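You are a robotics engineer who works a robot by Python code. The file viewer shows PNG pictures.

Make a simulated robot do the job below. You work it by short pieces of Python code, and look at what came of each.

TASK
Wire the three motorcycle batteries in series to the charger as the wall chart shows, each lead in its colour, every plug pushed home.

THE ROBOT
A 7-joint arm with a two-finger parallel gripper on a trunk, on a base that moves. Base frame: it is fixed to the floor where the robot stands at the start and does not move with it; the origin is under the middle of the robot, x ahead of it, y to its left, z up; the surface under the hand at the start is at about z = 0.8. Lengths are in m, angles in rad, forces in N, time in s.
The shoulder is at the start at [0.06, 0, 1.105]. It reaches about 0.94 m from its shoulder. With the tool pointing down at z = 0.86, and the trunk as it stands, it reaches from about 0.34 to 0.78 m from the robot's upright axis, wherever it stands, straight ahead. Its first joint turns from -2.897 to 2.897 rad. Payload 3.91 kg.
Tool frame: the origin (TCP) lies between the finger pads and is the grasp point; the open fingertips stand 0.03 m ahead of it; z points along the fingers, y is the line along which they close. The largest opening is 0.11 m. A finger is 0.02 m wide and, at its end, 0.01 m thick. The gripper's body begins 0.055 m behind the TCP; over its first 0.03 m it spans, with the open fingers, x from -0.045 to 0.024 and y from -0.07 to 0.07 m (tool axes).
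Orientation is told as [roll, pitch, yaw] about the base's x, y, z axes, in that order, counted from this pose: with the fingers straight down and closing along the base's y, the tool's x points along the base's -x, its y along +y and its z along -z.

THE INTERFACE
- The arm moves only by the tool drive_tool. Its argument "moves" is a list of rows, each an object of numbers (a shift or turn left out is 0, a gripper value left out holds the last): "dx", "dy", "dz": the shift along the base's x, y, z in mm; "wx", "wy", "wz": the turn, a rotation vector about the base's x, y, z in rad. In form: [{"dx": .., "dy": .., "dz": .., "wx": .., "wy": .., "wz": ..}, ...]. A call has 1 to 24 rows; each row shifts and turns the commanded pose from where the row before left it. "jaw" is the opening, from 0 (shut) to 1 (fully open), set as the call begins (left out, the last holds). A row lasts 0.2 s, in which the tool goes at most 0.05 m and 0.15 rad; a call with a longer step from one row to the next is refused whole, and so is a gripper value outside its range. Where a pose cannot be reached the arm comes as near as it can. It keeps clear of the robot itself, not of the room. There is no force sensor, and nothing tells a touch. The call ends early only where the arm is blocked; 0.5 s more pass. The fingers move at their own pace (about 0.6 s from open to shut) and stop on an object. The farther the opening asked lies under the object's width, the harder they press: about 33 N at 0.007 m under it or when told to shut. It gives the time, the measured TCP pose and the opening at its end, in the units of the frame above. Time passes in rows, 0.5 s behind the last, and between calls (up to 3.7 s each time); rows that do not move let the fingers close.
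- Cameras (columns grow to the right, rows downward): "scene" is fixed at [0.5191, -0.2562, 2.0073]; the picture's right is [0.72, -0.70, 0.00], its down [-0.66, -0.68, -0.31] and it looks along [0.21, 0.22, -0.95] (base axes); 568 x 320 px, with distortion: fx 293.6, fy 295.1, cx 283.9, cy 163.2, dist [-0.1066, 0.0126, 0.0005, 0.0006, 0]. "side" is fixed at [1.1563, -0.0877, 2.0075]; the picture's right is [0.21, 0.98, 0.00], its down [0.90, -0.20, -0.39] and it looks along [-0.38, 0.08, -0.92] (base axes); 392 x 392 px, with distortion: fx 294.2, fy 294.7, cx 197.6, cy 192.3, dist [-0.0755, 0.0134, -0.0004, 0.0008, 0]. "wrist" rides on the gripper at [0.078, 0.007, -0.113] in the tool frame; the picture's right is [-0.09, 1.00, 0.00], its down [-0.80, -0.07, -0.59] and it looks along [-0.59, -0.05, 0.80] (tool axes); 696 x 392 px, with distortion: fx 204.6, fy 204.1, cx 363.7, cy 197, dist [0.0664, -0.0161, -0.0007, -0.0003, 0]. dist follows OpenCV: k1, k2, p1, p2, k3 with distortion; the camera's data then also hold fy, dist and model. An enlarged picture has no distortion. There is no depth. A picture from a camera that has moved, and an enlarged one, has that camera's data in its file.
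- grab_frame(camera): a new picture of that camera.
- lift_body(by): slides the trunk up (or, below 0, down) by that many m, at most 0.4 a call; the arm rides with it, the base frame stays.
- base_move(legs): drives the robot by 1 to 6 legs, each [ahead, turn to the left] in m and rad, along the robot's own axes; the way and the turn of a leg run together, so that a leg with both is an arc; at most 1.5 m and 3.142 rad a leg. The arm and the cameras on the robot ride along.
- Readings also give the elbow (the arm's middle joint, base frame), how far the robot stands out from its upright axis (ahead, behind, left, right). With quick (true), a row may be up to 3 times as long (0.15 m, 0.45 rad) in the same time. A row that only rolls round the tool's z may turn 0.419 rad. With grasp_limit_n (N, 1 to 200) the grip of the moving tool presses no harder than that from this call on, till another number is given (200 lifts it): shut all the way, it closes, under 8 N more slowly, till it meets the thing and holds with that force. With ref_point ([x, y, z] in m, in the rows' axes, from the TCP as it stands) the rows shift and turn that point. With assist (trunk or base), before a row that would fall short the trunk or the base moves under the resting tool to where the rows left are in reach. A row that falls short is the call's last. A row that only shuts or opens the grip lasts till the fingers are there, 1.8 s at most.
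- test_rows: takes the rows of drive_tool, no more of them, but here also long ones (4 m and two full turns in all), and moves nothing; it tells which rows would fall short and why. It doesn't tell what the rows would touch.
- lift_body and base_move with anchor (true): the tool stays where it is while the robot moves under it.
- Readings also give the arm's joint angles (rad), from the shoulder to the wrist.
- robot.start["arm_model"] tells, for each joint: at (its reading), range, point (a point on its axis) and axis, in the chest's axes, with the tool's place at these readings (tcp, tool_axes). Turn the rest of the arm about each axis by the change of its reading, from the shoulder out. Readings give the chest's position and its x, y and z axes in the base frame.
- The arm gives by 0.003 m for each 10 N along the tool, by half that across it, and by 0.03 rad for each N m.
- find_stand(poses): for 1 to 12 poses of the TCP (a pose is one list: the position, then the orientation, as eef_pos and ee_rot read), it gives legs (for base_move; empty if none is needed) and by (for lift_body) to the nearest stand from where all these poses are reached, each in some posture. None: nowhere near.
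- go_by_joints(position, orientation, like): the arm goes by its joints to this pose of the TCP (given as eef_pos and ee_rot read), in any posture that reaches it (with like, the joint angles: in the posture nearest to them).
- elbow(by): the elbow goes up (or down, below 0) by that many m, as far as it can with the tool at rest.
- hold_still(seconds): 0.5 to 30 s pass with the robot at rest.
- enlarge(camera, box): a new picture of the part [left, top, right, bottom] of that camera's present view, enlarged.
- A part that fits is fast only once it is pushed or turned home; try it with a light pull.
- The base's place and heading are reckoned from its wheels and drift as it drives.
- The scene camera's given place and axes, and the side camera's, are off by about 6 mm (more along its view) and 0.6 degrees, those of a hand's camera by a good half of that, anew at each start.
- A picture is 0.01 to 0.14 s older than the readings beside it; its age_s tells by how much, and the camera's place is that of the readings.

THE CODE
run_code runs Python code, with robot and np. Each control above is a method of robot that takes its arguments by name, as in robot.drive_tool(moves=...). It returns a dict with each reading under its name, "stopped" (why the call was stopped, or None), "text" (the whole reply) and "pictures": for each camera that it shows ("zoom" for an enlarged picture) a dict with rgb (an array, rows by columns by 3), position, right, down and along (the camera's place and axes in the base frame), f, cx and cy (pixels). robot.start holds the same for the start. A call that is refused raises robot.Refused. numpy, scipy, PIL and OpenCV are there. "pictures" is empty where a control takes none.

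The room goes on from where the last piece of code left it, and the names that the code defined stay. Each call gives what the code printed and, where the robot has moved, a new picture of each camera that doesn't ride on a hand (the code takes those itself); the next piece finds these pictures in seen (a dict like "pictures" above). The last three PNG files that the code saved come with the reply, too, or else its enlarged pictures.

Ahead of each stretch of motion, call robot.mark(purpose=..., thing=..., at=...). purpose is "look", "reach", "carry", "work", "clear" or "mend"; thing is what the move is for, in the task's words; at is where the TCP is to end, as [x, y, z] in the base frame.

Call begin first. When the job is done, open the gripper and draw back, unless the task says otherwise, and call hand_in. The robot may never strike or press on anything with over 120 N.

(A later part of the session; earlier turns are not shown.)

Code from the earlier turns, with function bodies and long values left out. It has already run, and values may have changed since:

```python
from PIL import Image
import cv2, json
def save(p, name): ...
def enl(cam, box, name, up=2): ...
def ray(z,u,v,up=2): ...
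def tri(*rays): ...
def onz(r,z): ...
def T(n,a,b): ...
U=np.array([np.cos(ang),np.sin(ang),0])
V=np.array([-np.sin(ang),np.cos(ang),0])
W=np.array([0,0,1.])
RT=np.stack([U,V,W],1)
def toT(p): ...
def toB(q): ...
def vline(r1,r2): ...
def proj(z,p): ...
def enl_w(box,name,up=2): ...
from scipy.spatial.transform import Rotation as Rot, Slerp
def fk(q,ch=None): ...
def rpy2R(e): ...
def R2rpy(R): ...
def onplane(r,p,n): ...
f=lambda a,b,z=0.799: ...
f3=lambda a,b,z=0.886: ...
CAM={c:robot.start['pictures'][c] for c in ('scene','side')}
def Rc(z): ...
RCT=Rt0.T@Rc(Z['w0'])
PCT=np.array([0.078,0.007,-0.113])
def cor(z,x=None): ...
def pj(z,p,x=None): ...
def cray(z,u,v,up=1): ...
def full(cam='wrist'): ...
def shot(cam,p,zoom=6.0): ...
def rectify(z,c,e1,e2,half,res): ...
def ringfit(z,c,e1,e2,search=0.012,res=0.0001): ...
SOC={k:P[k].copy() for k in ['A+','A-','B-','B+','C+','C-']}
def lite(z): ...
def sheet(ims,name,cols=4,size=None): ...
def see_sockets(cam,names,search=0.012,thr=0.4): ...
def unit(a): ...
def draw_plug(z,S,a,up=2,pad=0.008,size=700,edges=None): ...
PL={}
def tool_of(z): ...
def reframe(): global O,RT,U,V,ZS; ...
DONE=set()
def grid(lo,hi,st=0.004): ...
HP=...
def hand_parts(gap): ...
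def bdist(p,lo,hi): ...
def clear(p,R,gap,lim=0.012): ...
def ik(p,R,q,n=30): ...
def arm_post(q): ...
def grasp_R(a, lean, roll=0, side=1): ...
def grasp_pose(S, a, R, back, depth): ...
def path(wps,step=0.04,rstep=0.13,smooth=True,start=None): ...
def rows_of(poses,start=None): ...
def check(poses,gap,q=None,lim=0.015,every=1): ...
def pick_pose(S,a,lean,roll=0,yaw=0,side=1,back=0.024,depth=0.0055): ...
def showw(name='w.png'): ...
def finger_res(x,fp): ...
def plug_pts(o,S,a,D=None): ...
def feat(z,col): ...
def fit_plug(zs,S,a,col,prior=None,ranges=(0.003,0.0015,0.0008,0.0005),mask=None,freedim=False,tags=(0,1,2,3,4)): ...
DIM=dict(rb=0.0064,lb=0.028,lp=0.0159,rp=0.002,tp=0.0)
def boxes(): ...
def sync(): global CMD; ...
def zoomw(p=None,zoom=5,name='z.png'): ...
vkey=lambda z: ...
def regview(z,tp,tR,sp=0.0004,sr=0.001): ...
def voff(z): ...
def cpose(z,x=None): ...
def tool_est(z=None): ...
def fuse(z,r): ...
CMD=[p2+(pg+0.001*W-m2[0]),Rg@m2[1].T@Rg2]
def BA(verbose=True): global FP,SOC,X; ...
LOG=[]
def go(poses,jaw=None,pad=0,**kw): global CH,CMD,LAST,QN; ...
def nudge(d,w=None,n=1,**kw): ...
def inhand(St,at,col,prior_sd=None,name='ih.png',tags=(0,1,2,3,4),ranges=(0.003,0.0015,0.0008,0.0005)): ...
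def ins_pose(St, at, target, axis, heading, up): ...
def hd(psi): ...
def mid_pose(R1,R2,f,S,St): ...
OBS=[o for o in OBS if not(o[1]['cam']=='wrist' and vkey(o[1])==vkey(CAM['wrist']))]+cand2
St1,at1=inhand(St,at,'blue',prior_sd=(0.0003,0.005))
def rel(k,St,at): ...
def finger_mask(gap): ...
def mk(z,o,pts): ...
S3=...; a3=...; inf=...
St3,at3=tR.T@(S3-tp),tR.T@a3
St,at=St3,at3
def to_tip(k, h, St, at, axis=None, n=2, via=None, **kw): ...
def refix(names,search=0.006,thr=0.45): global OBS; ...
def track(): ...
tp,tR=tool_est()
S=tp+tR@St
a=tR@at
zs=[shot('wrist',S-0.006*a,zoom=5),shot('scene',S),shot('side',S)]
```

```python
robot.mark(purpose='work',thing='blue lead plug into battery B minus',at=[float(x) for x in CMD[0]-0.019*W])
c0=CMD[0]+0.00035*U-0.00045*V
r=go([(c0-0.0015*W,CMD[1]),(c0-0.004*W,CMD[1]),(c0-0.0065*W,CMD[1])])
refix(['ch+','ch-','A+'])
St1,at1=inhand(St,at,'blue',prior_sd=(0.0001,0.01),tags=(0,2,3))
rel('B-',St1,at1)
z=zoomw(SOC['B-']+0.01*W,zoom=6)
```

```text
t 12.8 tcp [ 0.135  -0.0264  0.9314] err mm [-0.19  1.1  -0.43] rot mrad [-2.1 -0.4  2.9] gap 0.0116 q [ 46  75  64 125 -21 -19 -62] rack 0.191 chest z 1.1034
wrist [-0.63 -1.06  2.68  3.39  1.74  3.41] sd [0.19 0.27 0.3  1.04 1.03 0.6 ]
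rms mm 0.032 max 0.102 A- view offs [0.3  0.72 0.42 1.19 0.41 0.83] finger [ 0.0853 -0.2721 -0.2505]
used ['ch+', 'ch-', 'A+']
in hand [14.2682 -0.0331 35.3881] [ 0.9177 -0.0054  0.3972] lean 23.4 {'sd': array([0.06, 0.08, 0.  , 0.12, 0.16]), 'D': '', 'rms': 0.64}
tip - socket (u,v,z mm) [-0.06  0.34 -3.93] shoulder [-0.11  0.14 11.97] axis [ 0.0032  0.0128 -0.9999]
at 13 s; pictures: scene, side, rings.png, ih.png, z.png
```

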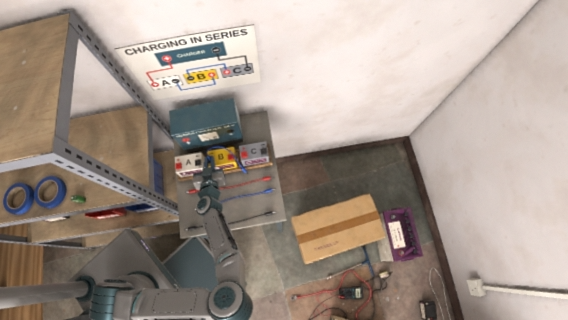

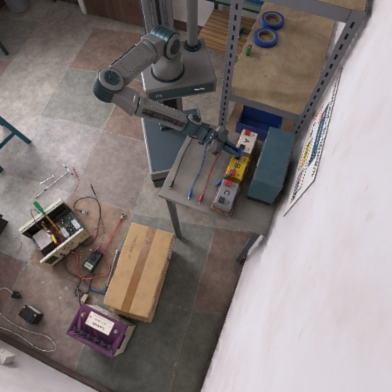

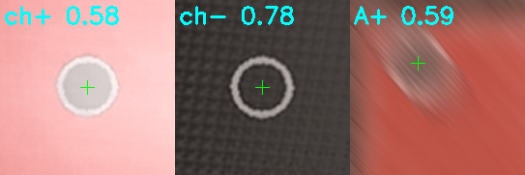

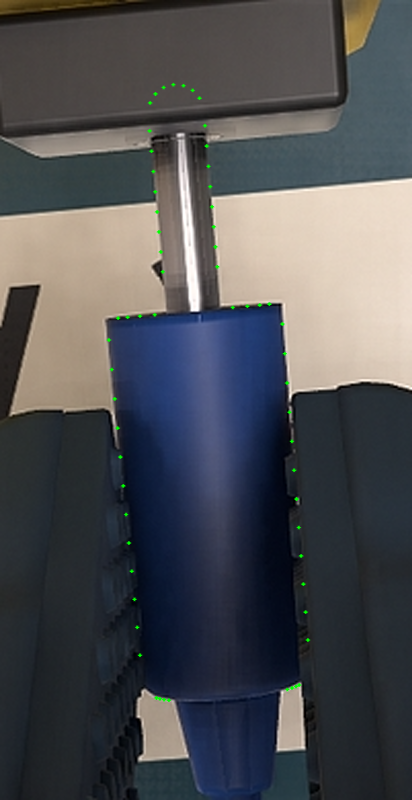

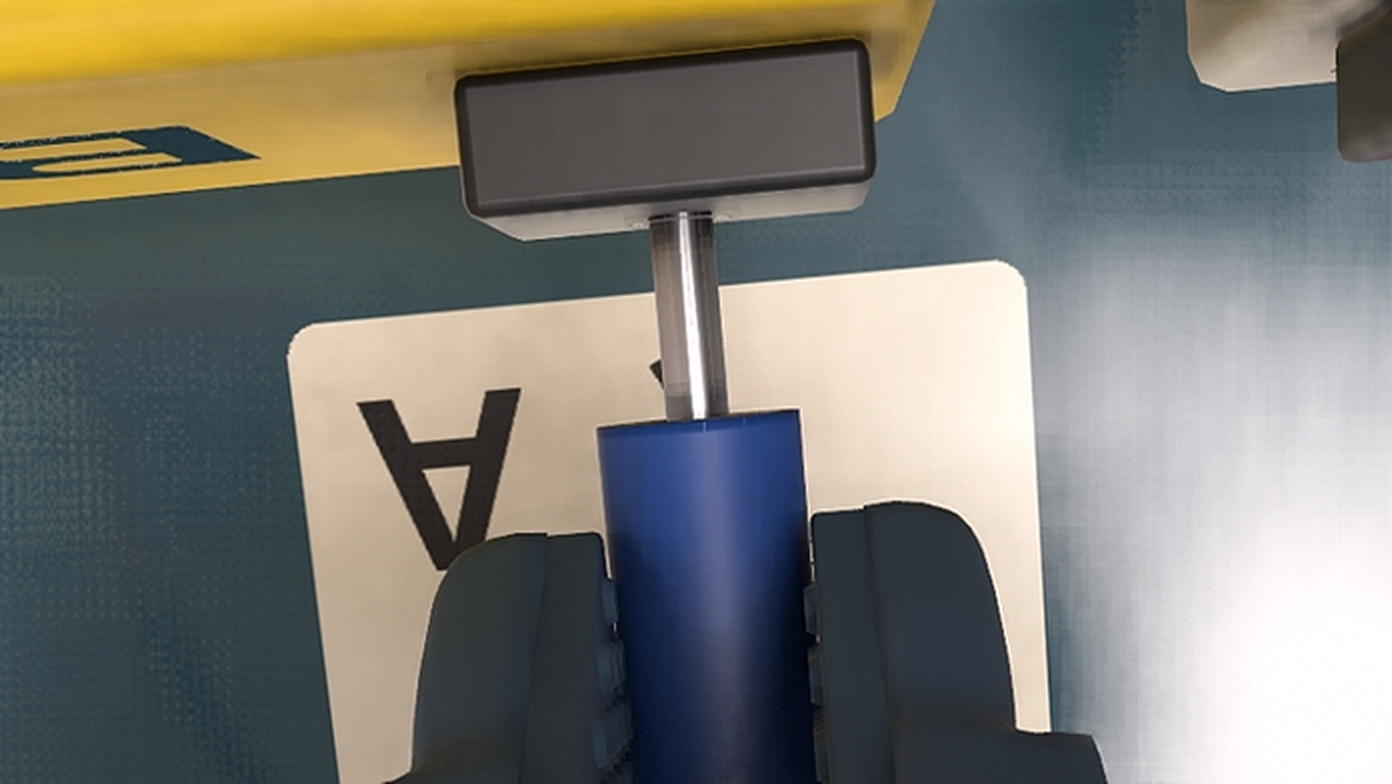

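```python
c0=CMD[0].copy()
r=go([(c0-d*W,CMD[1]) for d in(0.004,0.008,0.0115,0.0145)])
refix(['ch+','ch-'])
St1,at1=inhand(St,at,'blue',prior_sd=(0.0001,0.01),tags=(0,2,3))
rel('B-',St1,at1); track()
z=zoomw(SOC['B-']+0.01*W,zoom=6)
```

```text
t 13.9 tcp [ 0.1355 -0.0275  0.9199] err mm [0.19 0.18 2.61] rot mrad [ 4.8 -2.7  3.2] gap 0.0116 q [ 46  77  63 125 -22 -19 -63] rack 0.191 chest z 1.1034
wrist [-0.62 -1.06  2.75  3.42  1.65  3.57] sd [0.19 0.27 0.28 1.03 1.02 0.57]
rms mm 0.032 max 0.104 A- view offs [0.28 0.73 0.51 1.18 0.43 0.68] finger [ 0.0676 -0.2775 -0.2477]
used ['ch+', 'ch-']
in hand [14.2923 -0.0303 35.3993] [ 0.9178 -0.004   0.397 ] lean 23.4 {'sd': array([0.06, 0.08, 0.04, 0.  , 0.18]), 'D': '', 'rms': 0.62}
tip - socket (u,v,z mm) [  0.09   0.21 -15.1 ] shoulder [ 0.04 -0.09  0.8 ] axis [ 0.0035  0.0189 -0.9998]
5.6 est-cmd [-0.2   0.38  0.7 ] [-2.  -3.3 -5.5]  cam/eef/fk - est [array([-0.8,  0.4,  0.3]), array([-0.2,  0.1,  0. ]), array([ 0.8, -0.3, -0.3])]
6.4 est-cmd [ 0.08  0.4  -0.12] [ 0.3 -2.3  2.6]  cam/eef/fk - est [array([-0.3,  0.7, -0.9]), array([-0.4,  0.1,  0.8]), array([0.1, 0.1, 1. ])]
10.8 est-cmd [ 0.14  0.21 -0.37] [ 1.7 -0.6 -6. ]  cam/eef/fk - est [array([-0. , -1. , -0.3]), array([ 0. , -0.4,  0.3]), array([-0.3,  0.3, -0.1])]
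11.7 est-cmd [-0.09  1.26 -0.21] [-4.9 -1.1  4.3]  cam/eef/fk - est [array([-0. ,  0.8,  0.3]), array([0.9, 0.4, 0.2]), array([-0.5,  0.3,  0.2])]
12.8 est-cmd [-0.09  0.59 -0.13] [-1.3 -0.6  2.9]  cam/eef/fk - est [array([ 0.6,  0.3, -1.1]), array([-0.2,  1.1,  0. ]), array([-0.5,  0.2,  0.1])]
13.9 est-cmd [0.03 0.29 3.06] [ 5.3 -2.1  3.6]  cam/eef/fk - est [array([ 0.7, -0.7, -0.4]), array([ 0.4,  0.1, -0.2]), array([-0.4,  0.2, -0.7])]
at 14 s; pictures: scene, side, rings.png, ih.png, z.png
```

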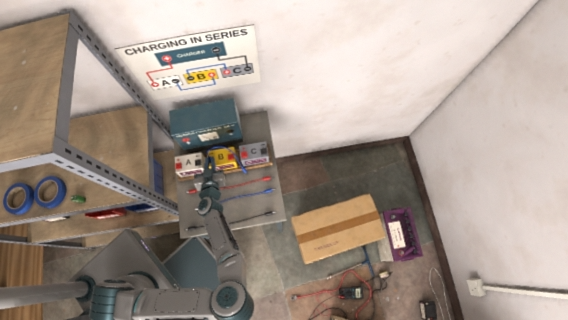

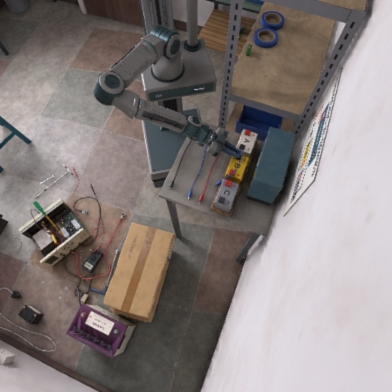

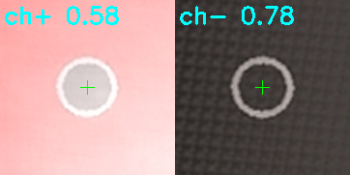

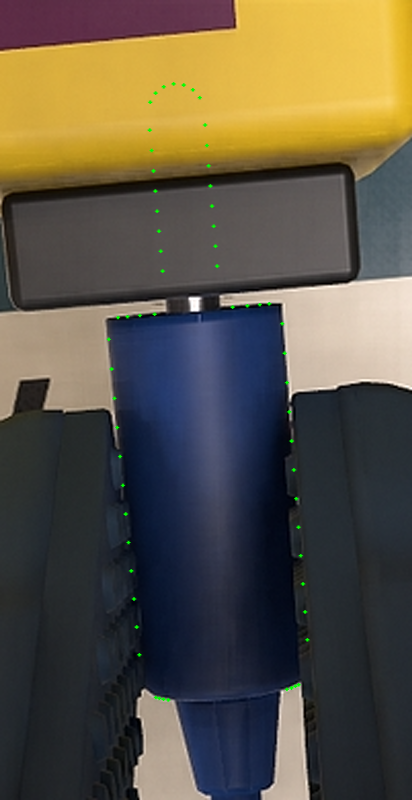

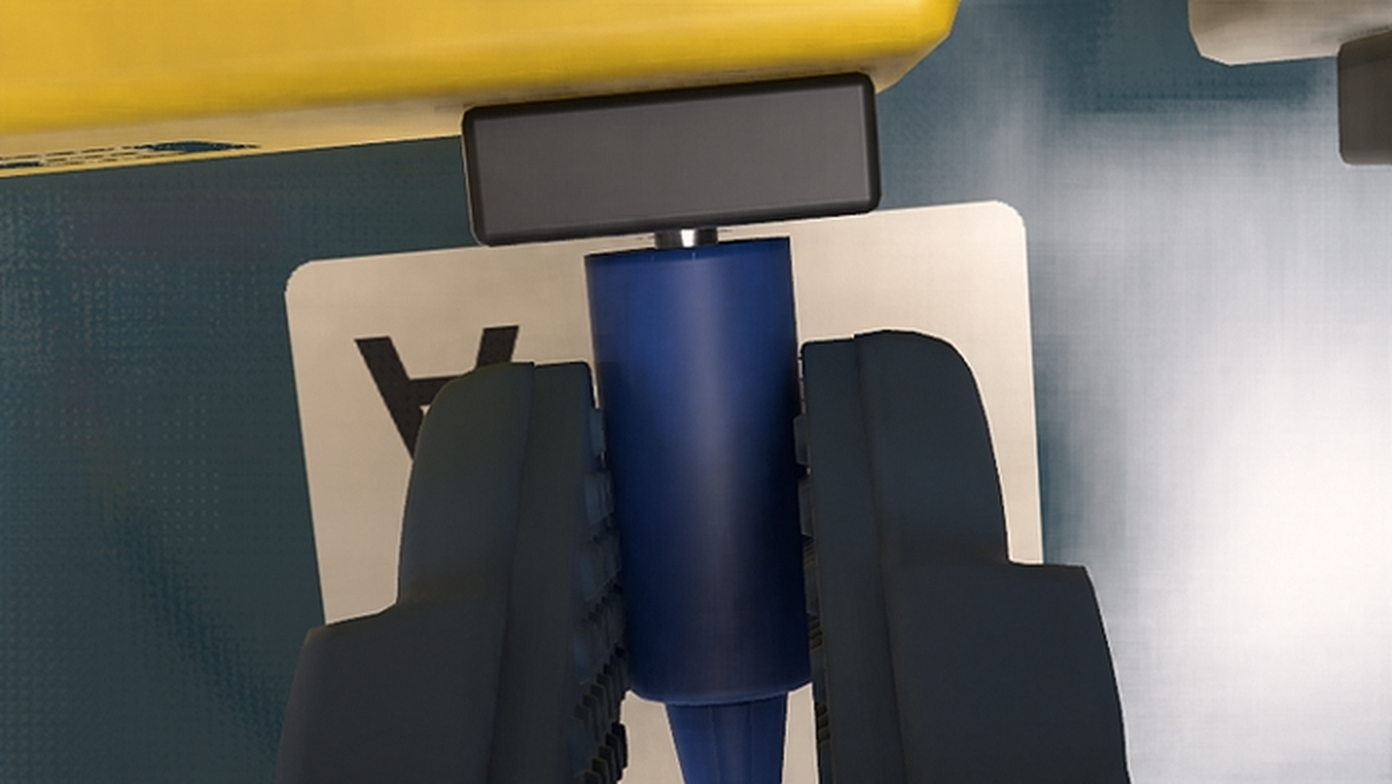

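```python
r=nudge(-0.002*W,n=2)
refix(['ch+','ch-'])
St1,at1=inhand(St,at,'blue',prior_sd=(0.0001,0.01),tags=(0,2,3))
rel('B-',St1,at1); track()
z=zoomw(SOC['B-']+0.01*W,zoom=6)
```

```text
t 14.6 tcp [ 0.1346 -0.0275  0.9187] err mm [-0.67  0.19  3.39] rot mrad [10.6 -4.3  3.9] gap 0.0116 q [ 46  77  63 125 -23 -19 -63] rack 0.191 chest z 1.1041
wrist [-0.61 -1.09  2.78  3.45  1.59  3.62] sd [0.19 0.27 0.27 1.03 1.02 0.55]
rms mm 0.032 max 0.106 A- view offs [0.44 0.8  0.53 1.19 0.77 0.62] finger [ 0.069  -0.2749 -0.2051]
used ['ch+', 'ch-']
in hand [14.0737 -0.0192 35.261 ] [ 0.9188 -0.0033  0.3948] lean 23.3 {'sd': array([0.07, 0.08, 0.05, 0.11, 0.18]), 'D': '', 'rms': 0.98}
tip - socket (u,v,z mm) [  0.09   0.19 -16.07] shoulder [ 0.02 -0.16 -0.18] axis [ 0.0043  0.0222 -0.9997]
6.4 est-cmd [ 0.03  0.38 -0.11] [ 0.3 -2.2  2.6]  cam/eef/fk - est [array([-0.2,  0.8, -0.9]), array([-0.3,  0.1,  0.8]), array([0.1, 0.2, 1. ])]
10.8 est-cmd [ 0.06  0.21 -0.42] [ 1.6 -0.7 -6. ]  cam/eef/fk - est [array([ 0.1, -1. , -0.3]), array([ 0.1, -0.4,  0.3]), array([-0.3,  0.3, -0.1])]
11.7 est-cmd [-0.16  1.26 -0.26] [-5.  -1.2  4.4]  cam/eef/fk - est [array([0. , 0.8, 0.4]), array([1. , 0.4, 0.2]), array([-0.5,  0.3,  0.2])]
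12.8 est-cmd [-0.17  0.59 -0.17] [-1.3 -0.7  2.9]  cam/eef/fk - est [array([ 0.6,  0.3, -1.1]), array([-0.1,  1.1,  0.1]), array([-0.4,  0.2,  0.1])]
13.9 est-cmd [-0.05  0.29  3.01] [ 5.2 -2.3  3.7]  cam/eef/fk - est [array([ 0.7, -0.7, -0.3]), array([ 0.4,  0.1, -0.1]), array([-0.3,  0.2, -0.7])]
14.6 est-cmd [-0.1   0.14  3.6 ] [10.8 -3.6  3.3]  cam/eef/fk - est [array([-0.6, -0.2, -0.5]), array([-0.3,  0.5, -0.2]), array([-0.7, -0.1,  0. ])]
at 15 s; pictures: scene, side, rings.png, ih.png, z.png
```

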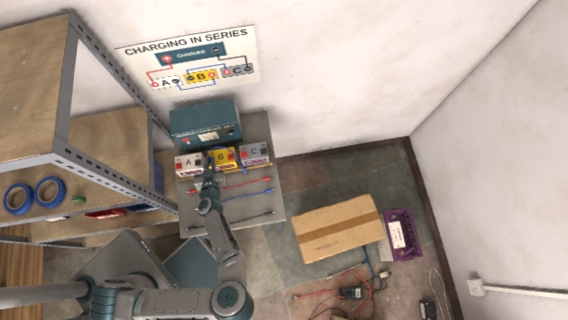

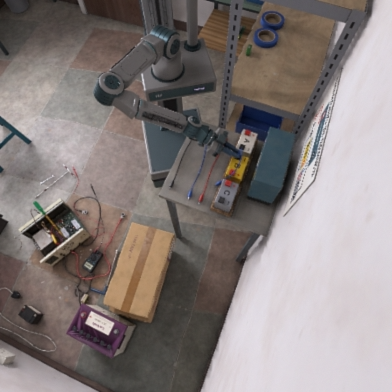

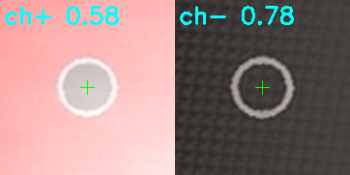

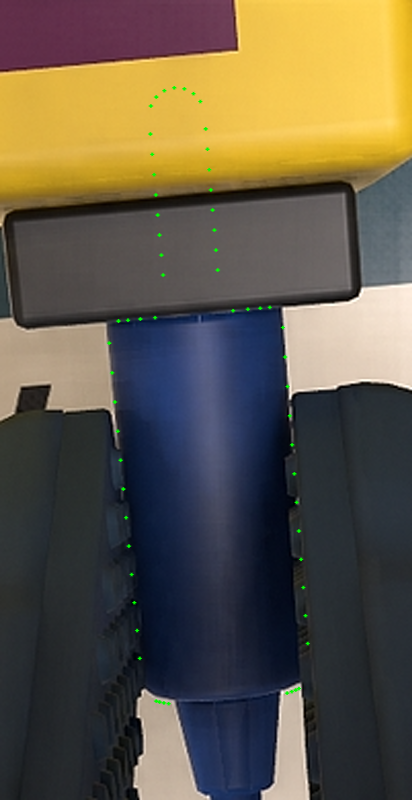

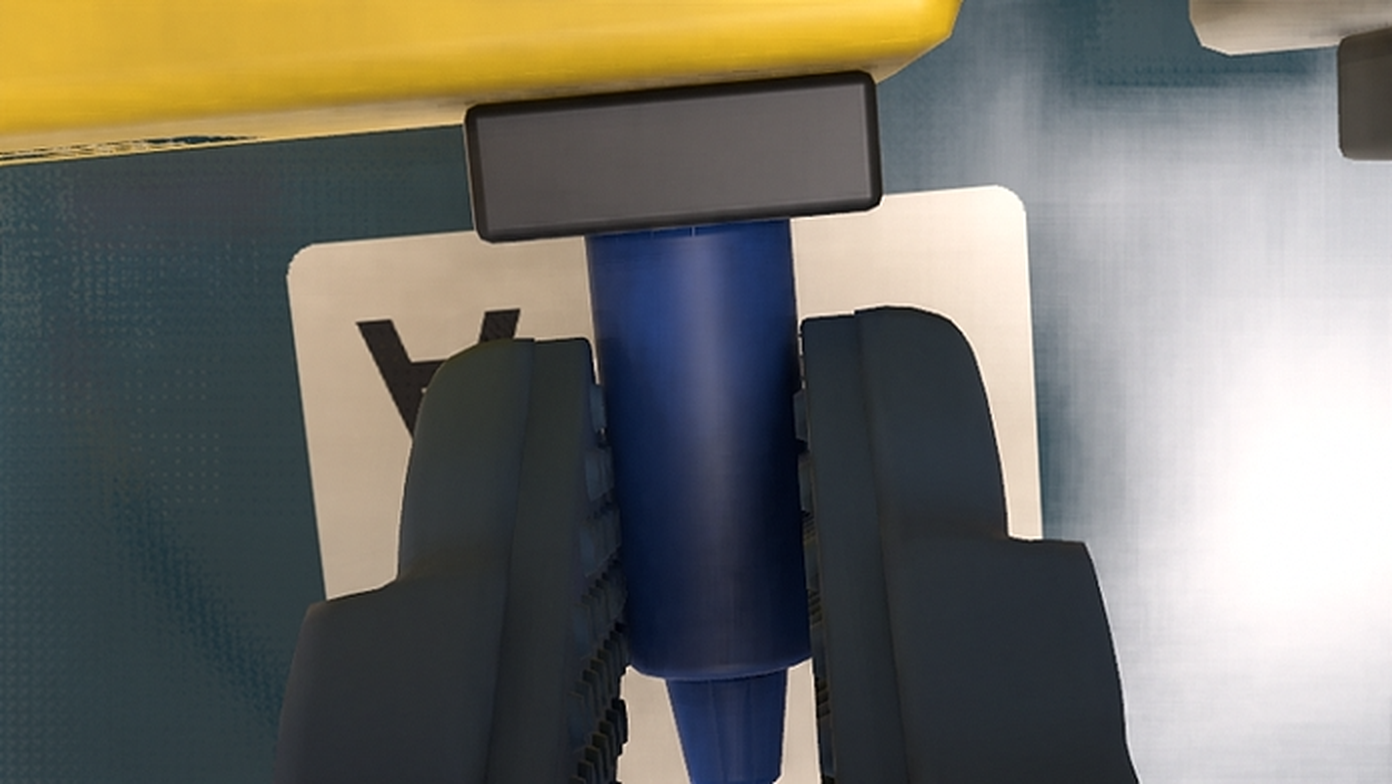

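```python
r=nudge(0.005*W,n=2)
refix(['ch+','ch-'])
St1,at1=inhand(St,at,'blue',prior_sd=(0.0001,0.01),tags=(0,3))
rel('B-',St1,at1); track()
z=zoomw(SOC['B-']+0.01*W,zoom=6)
enl('side',[195,145,265,215],'s10')
enl('scene',[185,125,290,200],'s11')
```

```text
t 15.2 tcp [ 0.1353 -0.0272  0.9188] err mm [-0.08  0.46 -1.5 ] rot mrad [ 4.  -1.6  3.5] gap 0.0116 q [ 46  77  63 125 -23 -19 -63] rack 0.191 chest z 1.1037
wrist [-0.62 -1.09  2.78  3.42  1.59  3.64] sd [0.19 0.26 0.27 1.03 1.02 0.53]
rms mm 0.032 max 0.107 A- view offs [0.45 0.84 0.52 1.2  0.77 0.61] finger [ 0.0671 -0.2755 -0.208 ]
used ['ch+', 'ch-']
in hand [14.4714 -0.0112 35.2896] [ 0.9243 -0.0011  0.3816] lean 22.4 {'sd': array([0.07, 0.08, 0.04, 0.16, 0.2 ]), 'D': '', 'rms': 0.19}
tip - socket (u,v,z mm) [  0.04  -0.3  -16.3 ] shoulder [ 0.04 -0.32 -0.4 ] axis [ 0.      0.0015 -1.    ]
10.8 est-cmd [ 0.05  0.24 -0.48] [ 1.5 -0.7 -6. ]  cam/eef/fk - est [array([ 0.1, -1. , -0.2]), array([ 0.1, -0.4,  0.4]), array([-0.3,  0.3, -0. ])]
11.7 est-cmd [-0.17  1.28 -0.32] [-5.1 -1.2  4.4]  cam/eef/fk - est [array([0. , 0.7, 0.4]), array([1. , 0.4, 0.3]), array([-0.5,  0.3,  0.3])]
12.8 est-cmd [-0.17  0.61 -0.24] [-1.4 -0.7  2.9]  cam/eef/fk - est [array([ 0.6,  0.3, -1. ]), array([-0.1,  1. ,  0.1]), array([-0.4,  0.2,  0.2])]
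13.9 est-cmd [-0.05  0.31  2.94] [ 5.1 -2.3  3.7]  cam/eef/fk - est [array([ 0.7, -0.8, -0.3]), array([ 0.4,  0.1, -0.1]), array([-0.3,  0.1, -0.6])]
14.6 est-cmd [-0.1   0.17  3.53] [10.8 -3.6  3.3]  cam/eef/fk - est [array([-0.6, -0.2, -0.5]), array([-0.3,  0.4, -0.2]), array([-0.7, -0.1,  0.1])]
15.2 est-cmd [-0.02  0.32 -1.12] [ 4.6 -1.5  3.4]  cam/eef/fk - est [array([ 0.7, -0.4, -1.6]), array([-0.3,  0.5, -0.3]), array([-0.4,  0.3,  0.5])]
s10 (392, 392, 3) 1638.7 14.6 264.7
s11 (319, 568, 3) 1238.0 482.5 162.6
at 15 s; pictures: scene, side, z.png, s10.png, s11.png
```

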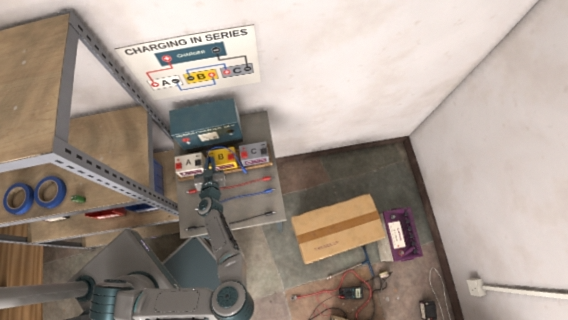

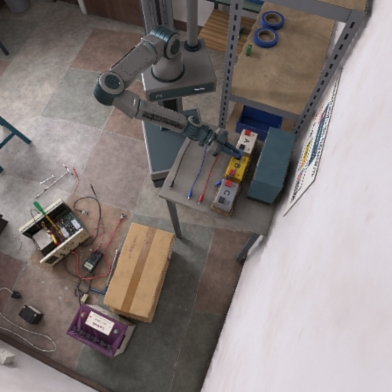

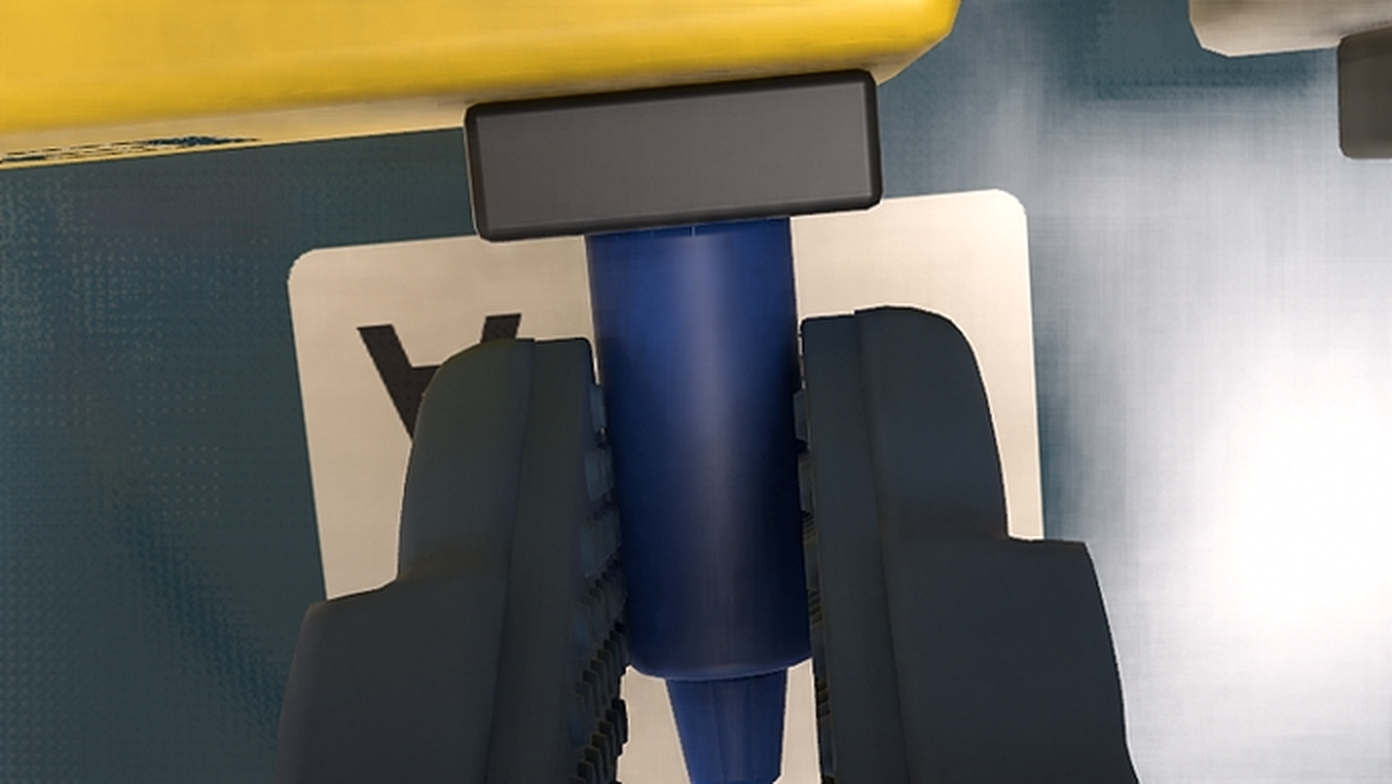

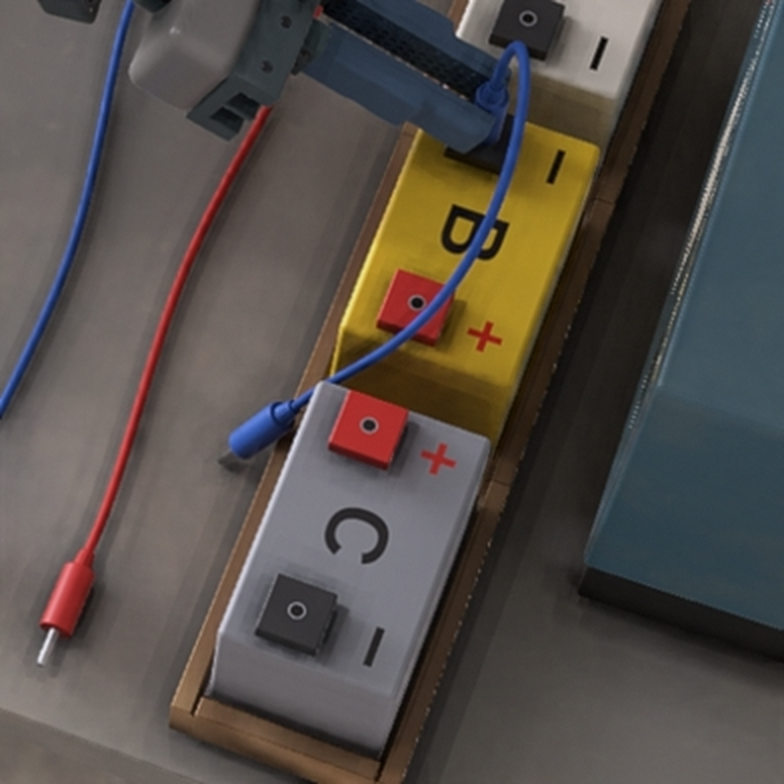

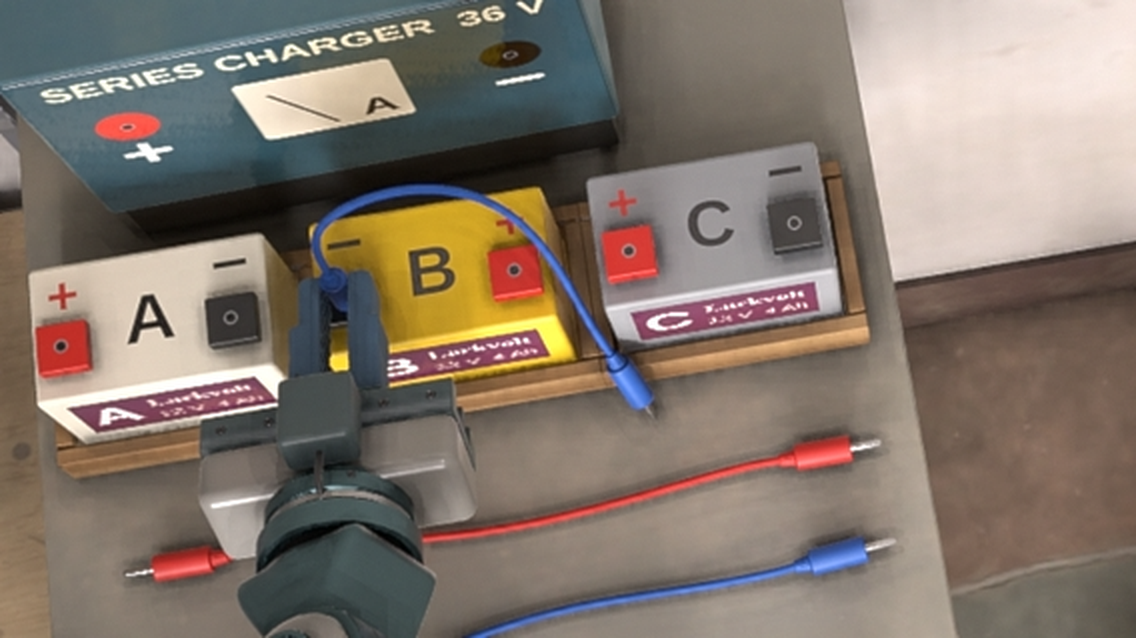

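```python
robot.mark(purpose='clear',thing='blue lead plug in battery B minus',at=[float(x) for x in CMD[0]-0.03*V])
r=go([(CMD[0]-0.001*W,CMD[1]),(CMD[0]-0.001*W-0.012*V+0.004*W,CMD[1]),(CMD[0]-0.001*W-0.03*V+0.012*W,CMD[1])] if False else [(CMD[0]-0.001*W,CMD[1])],jaw=0.25)
DONE.add('B-')
def look2(p,zoom=6,name='two.png'):
    zs=[shot('scene',p,zoom),shot('side',p,zoom)]
    a=cv2.resize(zs[0]['rgb'],None,fx=2,fy=2,interpolation=cv2.INTER_CUBIC); b=cv2.resize(zs[1]['rgb'],None,fx=2,fy=2,interpolation=cv2.INTER_CUBIC)
    Image.fromarray(a).save('a.png'); Image.fromarray(b).save('b.png'); return zs
showw()
zs=look2(toB([0.235,-0.03,0.87]))
```

```text
t 15.9 tcp [ 0.135  -0.0283  0.9182] err mm [-0.4  -0.49 -1.15] rot mrad [ 3.6 -1.6  1.8] gap 0.0274 q [ 46  77  63 125 -23 -20 -63] rack 0.191 chest z 1.104
at 16 s; pictures: scene, side, w.png, a.png, b.png
```

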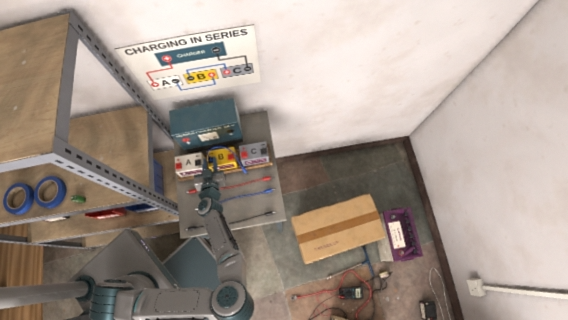

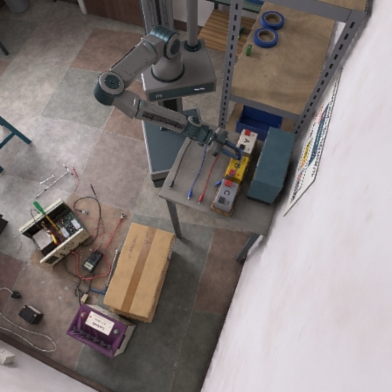

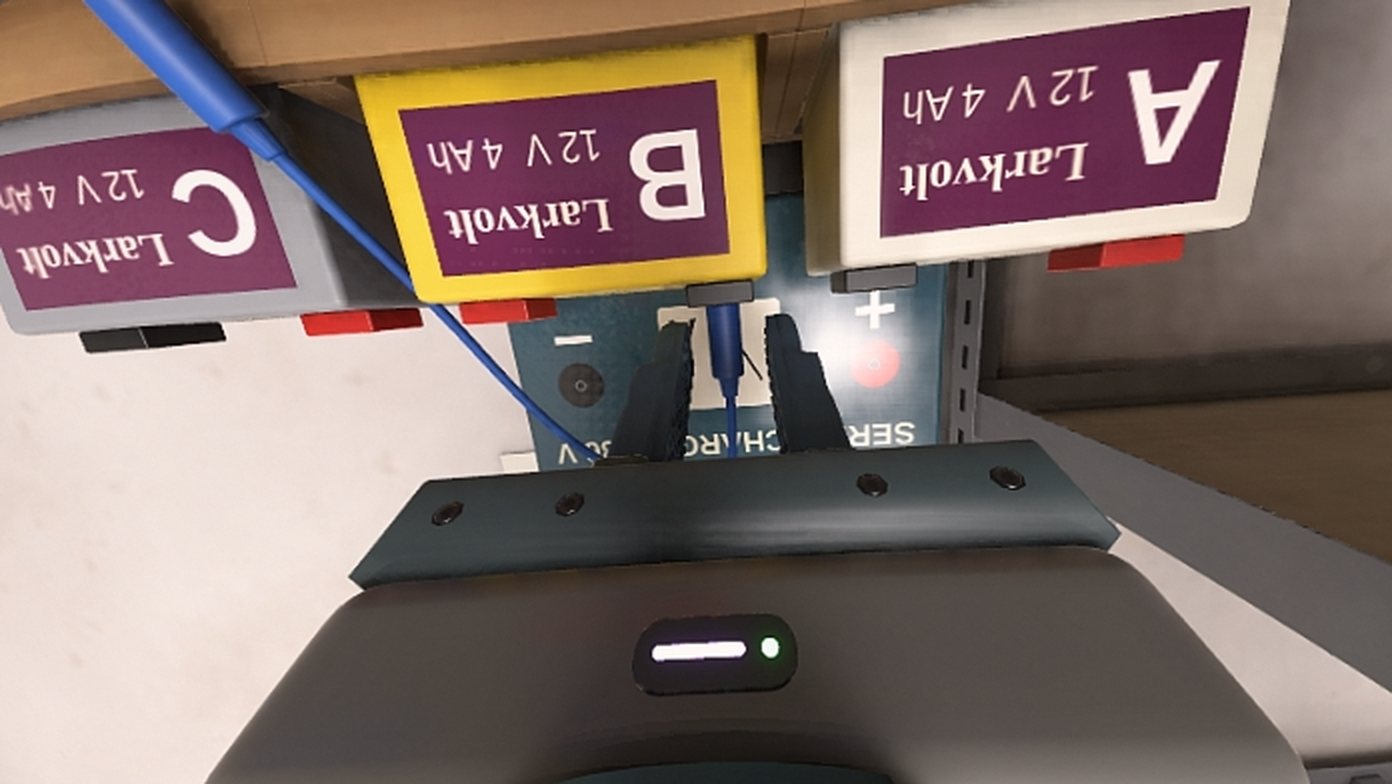

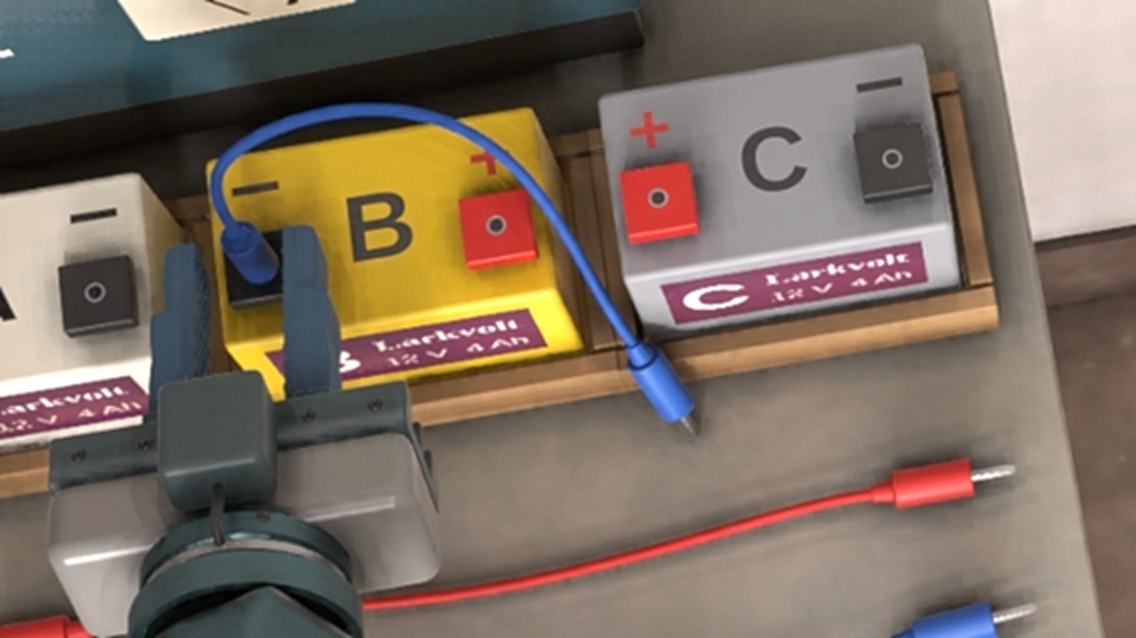

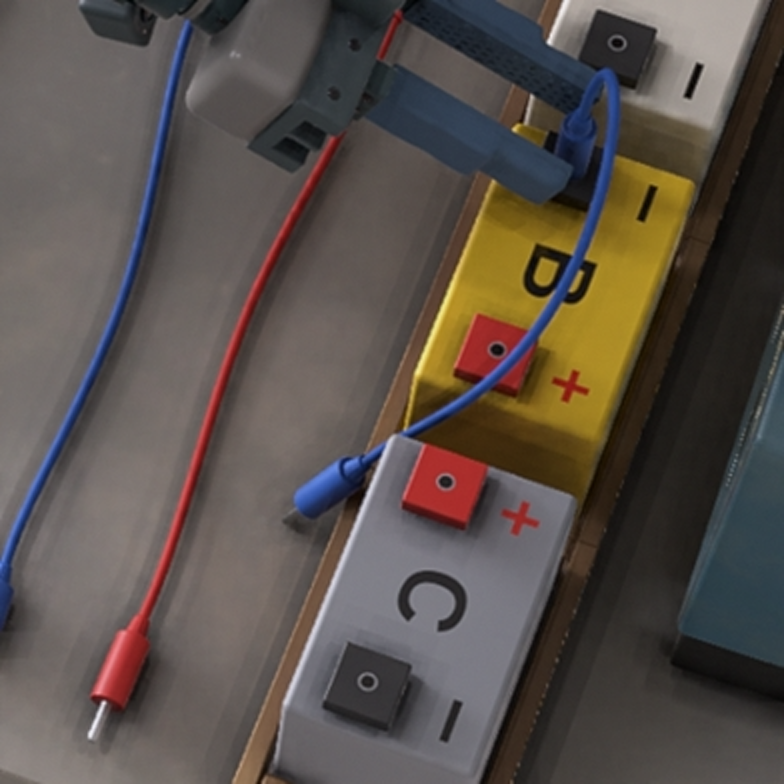

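```python
def tri2(zs,pa,pb,up=2):
    return tri(cray(zs[0],*pa,up=up),cray(zs[1],*pb,up=up))
refix(['ch+','ch-'])
tip,e1=tri2(zs,(696,438),(283,521)); rear,e2=tri2(zs,(630,343),(368,459)); print(toT(tip),e1,toT(rear),e2,np.linalg.norm(tip-rear))
a=unit(tip-rear); S=tip-0.016*a
zw=shot('wrist',S-0.02*a,zoom=3)
DIM=dict(rb=0.0064,lb=0.0277,lp=0.016,rp=0.002,tp=0.0)
S,a,inf=fit_plug(zs+[zw],S,a,'blue'); print(toT(S),RT.T@a,inf,'tip',toT(S+0.016*a))
sheet([draw_plug(z,S,a,size=460) for z in zs+[zw]],'z.png',3)
PL['blu1 R']=(S,a)
# cable
for pa,pb in [((370,110),(607,160)),((480,143),(560,305)),((560,220),(478,390))]: print(toT(tri2(zs,pa,pb)[0]),tri2(zs,pa,pb)[1])
```

```text
wrist [-0.61 -1.07  2.76  3.4   1.59  3.69] sd [0.19 0.27 0.26 1.03 1.02 0.52]
rms mm 0.031 max 0.106 A- view offs [0.51 0.8  0.5  1.19 0.85 0.65] finger [ 0.0654 -0.2779 -0.2449]
used ['ch+', 'ch-']
[ 0.2641 -0.0572  0.7981] [0.0002, 0.0002] [ 0.2495 -0.0325  0.8431] [0.0004, 0.0004] 0.053394367158454144
[ 0.2603 -0.0502  0.8131] [ 0.2626 -0.4732 -0.8409] {'sd': array([0.09, 0.03, 0.06, 0.05, 0.1 ]), 'D': '', 'rms': 0.75} tip [ 0.2645 -0.0577  0.7997]
[0.1891 0.0136 0.9862] [0.0055, 0.0055]
[0.2168 0.0152 0.936 ] [0.0033, 0.0033]
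[ 0.2359 -0.0019  0.8956] [0.0018, 0.0018]
at 16 s; pictures: rings.png, z.png
```

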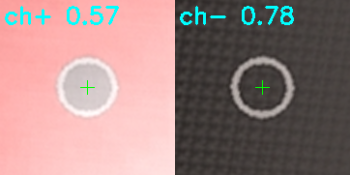

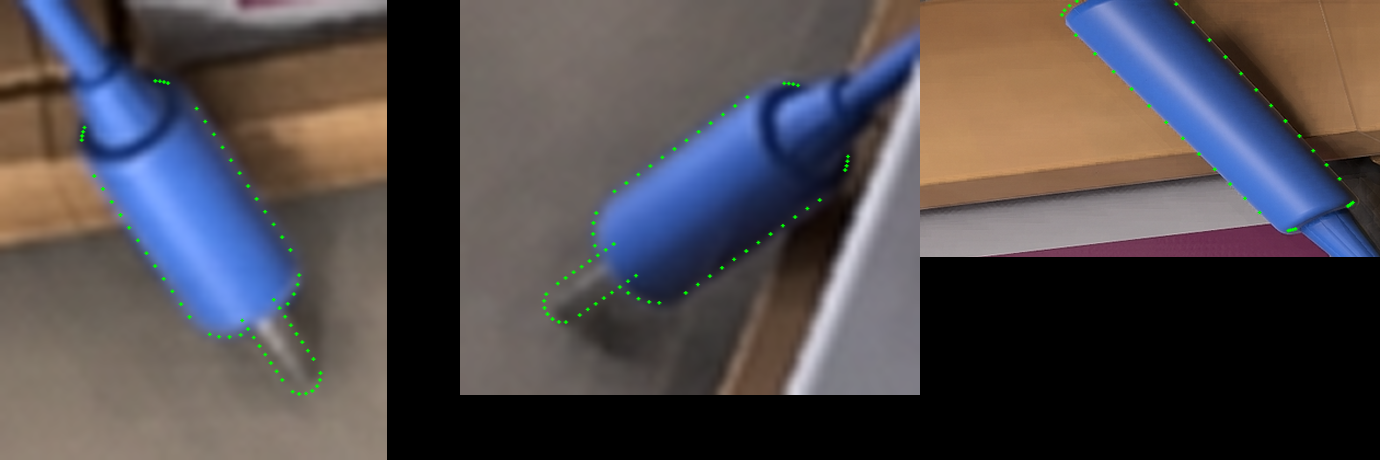

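```python
cd=unit([0.5923,0.0524,-0.804]); cx_=RCT[:,0]; cy_=RCT[:,1]
g=grid((-0.014,-0.014,-0.003),(0.014,0.014,0.03),0.005); HP['cam']=np.r_[PCT+g[:,:1]*cx_+g[:,1:2]*cy_+g[:,2:]*cd, grid((0.03,-0.006,-0.145),(0.08,0.014,-0.125),0.008)]
def gpose(S,a,lean,appr,side=1,back=0.024,depth=0.0055):
    # appr: rough direction in which the fingers point; only its part across the plug counts
    dn=unit(appr-(appr@a)*a); l=np.radians(lean); z=np.cos(l)*dn+np.sin(l)*a; x=side*(np.cos(l)*a-np.sin(l)*dn); R=np.stack([x,np.cross(z,x),z],1)
    return S-back*a+depth*dn-R@[-side*0.01,0,0.03],R
S,a=PL['blu1 R']
for lean in(20,26):
  for az in(-20,-10,0,10,20,30):
    d0=unit(V-(V@a)*a); ap=Rot.from_rotvec(-a*np.radians(az)).apply(d0)
    p,R=gpose(S,a,lean,ap,back=0.0235,depth=0.007); print(lean,az,RT.T@R[:,2],RT.T@R[:,1],{k:float(v) for k,v in clear(p,R,0.024,0.025).items()})
```

```text
20 -20 [ 0.5211  0.6161 -0.5907] [-0.8488  0.3013 -0.4345] {'fingers/table': 7.5, 'fingers/tray': -2.6, 'fingers/B': 5.1, 'fingers/C': 6.5}
20 -10 [ 0.3761  0.6534 -0.657 ] [-0.9156  0.153  -0.3719] {'fingers/table': 8.8, 'fingers/tray': -1.0, 'fingers/B': 5.1, 'fingers/C': 8.8}
20 0 [ 0.2223  0.666  -0.712 ] [-0.9546 -0.     -0.298 ] {'fingers/table': 10.4, 'fingers/tray': 1.6, 'fingers/B': 7.1, 'fingers/C': 6.9}
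20 10 [ 0.0645  0.6534 -0.7542] [-0.9645 -0.153  -0.2151] {'fingers/table': 12.3, 'fingers/tray': 5.0, 'fingers/B': 10.3, 'fingers/C': 3.6}
20 20 [-0.0925  0.6161 -0.7822] [-0.9452 -0.3013 -0.1256] {'fingers/table': 14.2, 'fingers/tray': 4.4, 'fingers/B': 13.1, 'fingers/C': 0.6}
20 30 [-0.2439  0.5551 -0.7952] [-0.8972 -0.4405 -0.0323] {'fingers/table': 16.3, 'fingers/tray': 0.9, 'fingers/B': 15.4, 'fingers/C': -2.0}
26 -20 [ 0.5276  0.5367 -0.6585] [-0.8488  0.3013 -0.4345] {'fingers/table': 8.8, 'fingers/tray': -2.0, 'fingers/B': 4.9, 'fingers/C': 6.5}
26 -10 [ 0.3889  0.5724 -0.7219] [-0.9156  0.153  -0.3719] {'fingers/table': 10.3, 'fingers/tray': -0.4, 'fingers/B': 5.1, 'fingers/C': 8.8}
26 0 [ 0.2418  0.5844 -0.7746] [-0.9546  0.     -0.298 ] {'fingers/table': 12.0, 'fingers/tray': 2.2, 'fingers/B': 7.1, 'fingers/C': 6.9}
26 10 [ 0.0909  0.5724 -0.8149] [-0.9645 -0.153  -0.2151] {'fingers/table': 13.9, 'fingers/tray': 5.5, 'fingers/B': 10.3, 'fingers/C': 3.6}
26 20 [-0.0592  0.5367 -0.8417] [-0.9452 -0.3013 -0.1256] {'fingers/table': 15.9, 'fingers/tray': 6.2, 'fingers/B': 13.1, 'fingers/C': 0.6}
26 30 [-0.2041  0.4783 -0.8541] [-0.8972 -0.4405 -0.0323] {'fingers/table': 18.0, 'fingers/tray': 2.7, 'fingers/B': 15.4, 'fingers/C': -2.0}
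at 16 s; pictures: none, as the robot has not moved
```

```python
d0=unit(V-(V@a)*a); ap=Rot.from_rotvec(-a*np.radians(7)).apply(d0)
pg,Rg=gpose(S,a,23,ap,back=0.0235,depth=0.007)
pre=pg-0.028*Rg[:,2]
def rmix(R1,R2,f): return Slerp([0,1],Rot.from_matrix([R1,R2]))(f).as_matrix()
w1=(CMD[0]-0.03*V+0.008*W,CMD[1]); w2=(toB([0.19,-0.085,0.912]),rmix(CMD[1],Rg,0.55)); w3=(pg-0.05*Rg[:,2]-0.004*U,rmix(CMD[1],Rg,0.95))
ps=path([w1,w2,w3,(pre,Rg)],step=0.025); check(ps,0.022,lim=0.015)
print(robot.test_rows(moves=rows_of(ps))['text'])
```

```text
0 [ 0.135 -0.04   0.923] [ 48  76  63 126 -23 -19 -63] rack 0.191 {'fingers/B-': np.float64(10.6), 'fingers/plugB-': np.float64(4.7)}
1 [ 0.136 -0.061  0.927] [ 51  74  63 129 -23 -18 -63] rack 0.192 {}
2 [ 0.151 -0.073  0.923] [ 50  68  60 128 -20 -15 -63] rack 0.206 {}
3 [ 0.172 -0.081  0.918] [ 48  63  58 125 -19 -12 -63] rack 0.225 {}
4 [ 0.194 -0.086  0.911] [ 45  59  54 122 -18  -9 -64] rack 0.243 {}
5 [ 0.215 -0.088  0.903] [ 42  57  51 119 -17  -6 -64] rack 0.261 {}
6 [ 0.235 -0.09   0.892] [ 38  55  46 115 -17  -3 -64] rack 0.277 {}
7 [ 0.248 -0.084  0.876] [ 33  55  41 112 -16  -3 -64] rack 0.283 {}
8 [ 0.249 -0.077  0.869] [ 30  56  39 111 -16  -3 -64] rack 0.283 {}
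every row is in reach
at 16 s; pictures: scene, side
```

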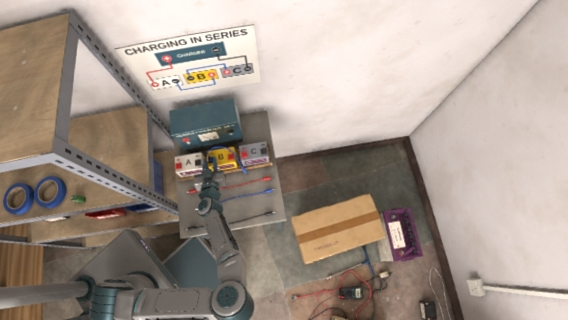

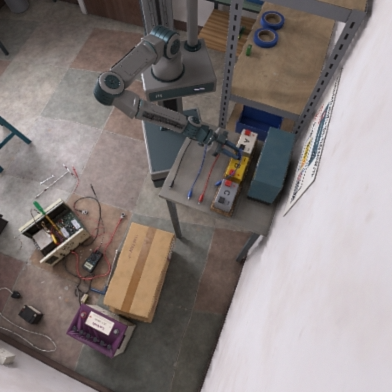

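```python
robot.mark(purpose='reach',thing='free plug of the first blue lead',at=[float(x) for x in pg])
r=go(ps,jaw=0.2)
showw()
zs=[shot('wrist',S-0.008*a,zoom=5),shot('scene',S),shot('side',S)]
S1,a1,inf=fit_plug(zs[:1],S,a,'blue',prior=lambda S_,a_:np.r_[(S_-S)/0.001,(a_-a)/0.02]); print(toT(S1),RT.T@a1,inf,RT.T@(S1-S)*1000)
sheet([draw_plug(z,S1,a1,size=600) for z in zs],'z.png',3)
```

```text
t 18.1 tcp [ 0.2503 -0.0761  0.8682] err mm [ 0.85  0.52 -0.35] rot mrad [-1.1  3.9  0.2] gap 0.0215 q [ 30  56  39 111 -17  -3 -63] rack 0.283 chest z 1.104
[ 0.2603 -0.0499  0.8136] [ 0.2676 -0.4449 -0.8547] {'sd': array([0.14, 0.2 , 0.11, 0.18, 0.12]), 'D': '', 'rms': 0.96} [-0.0118  0.2974  0.4662]
at 18 s; pictures: scene, side, w.png, z.png
```

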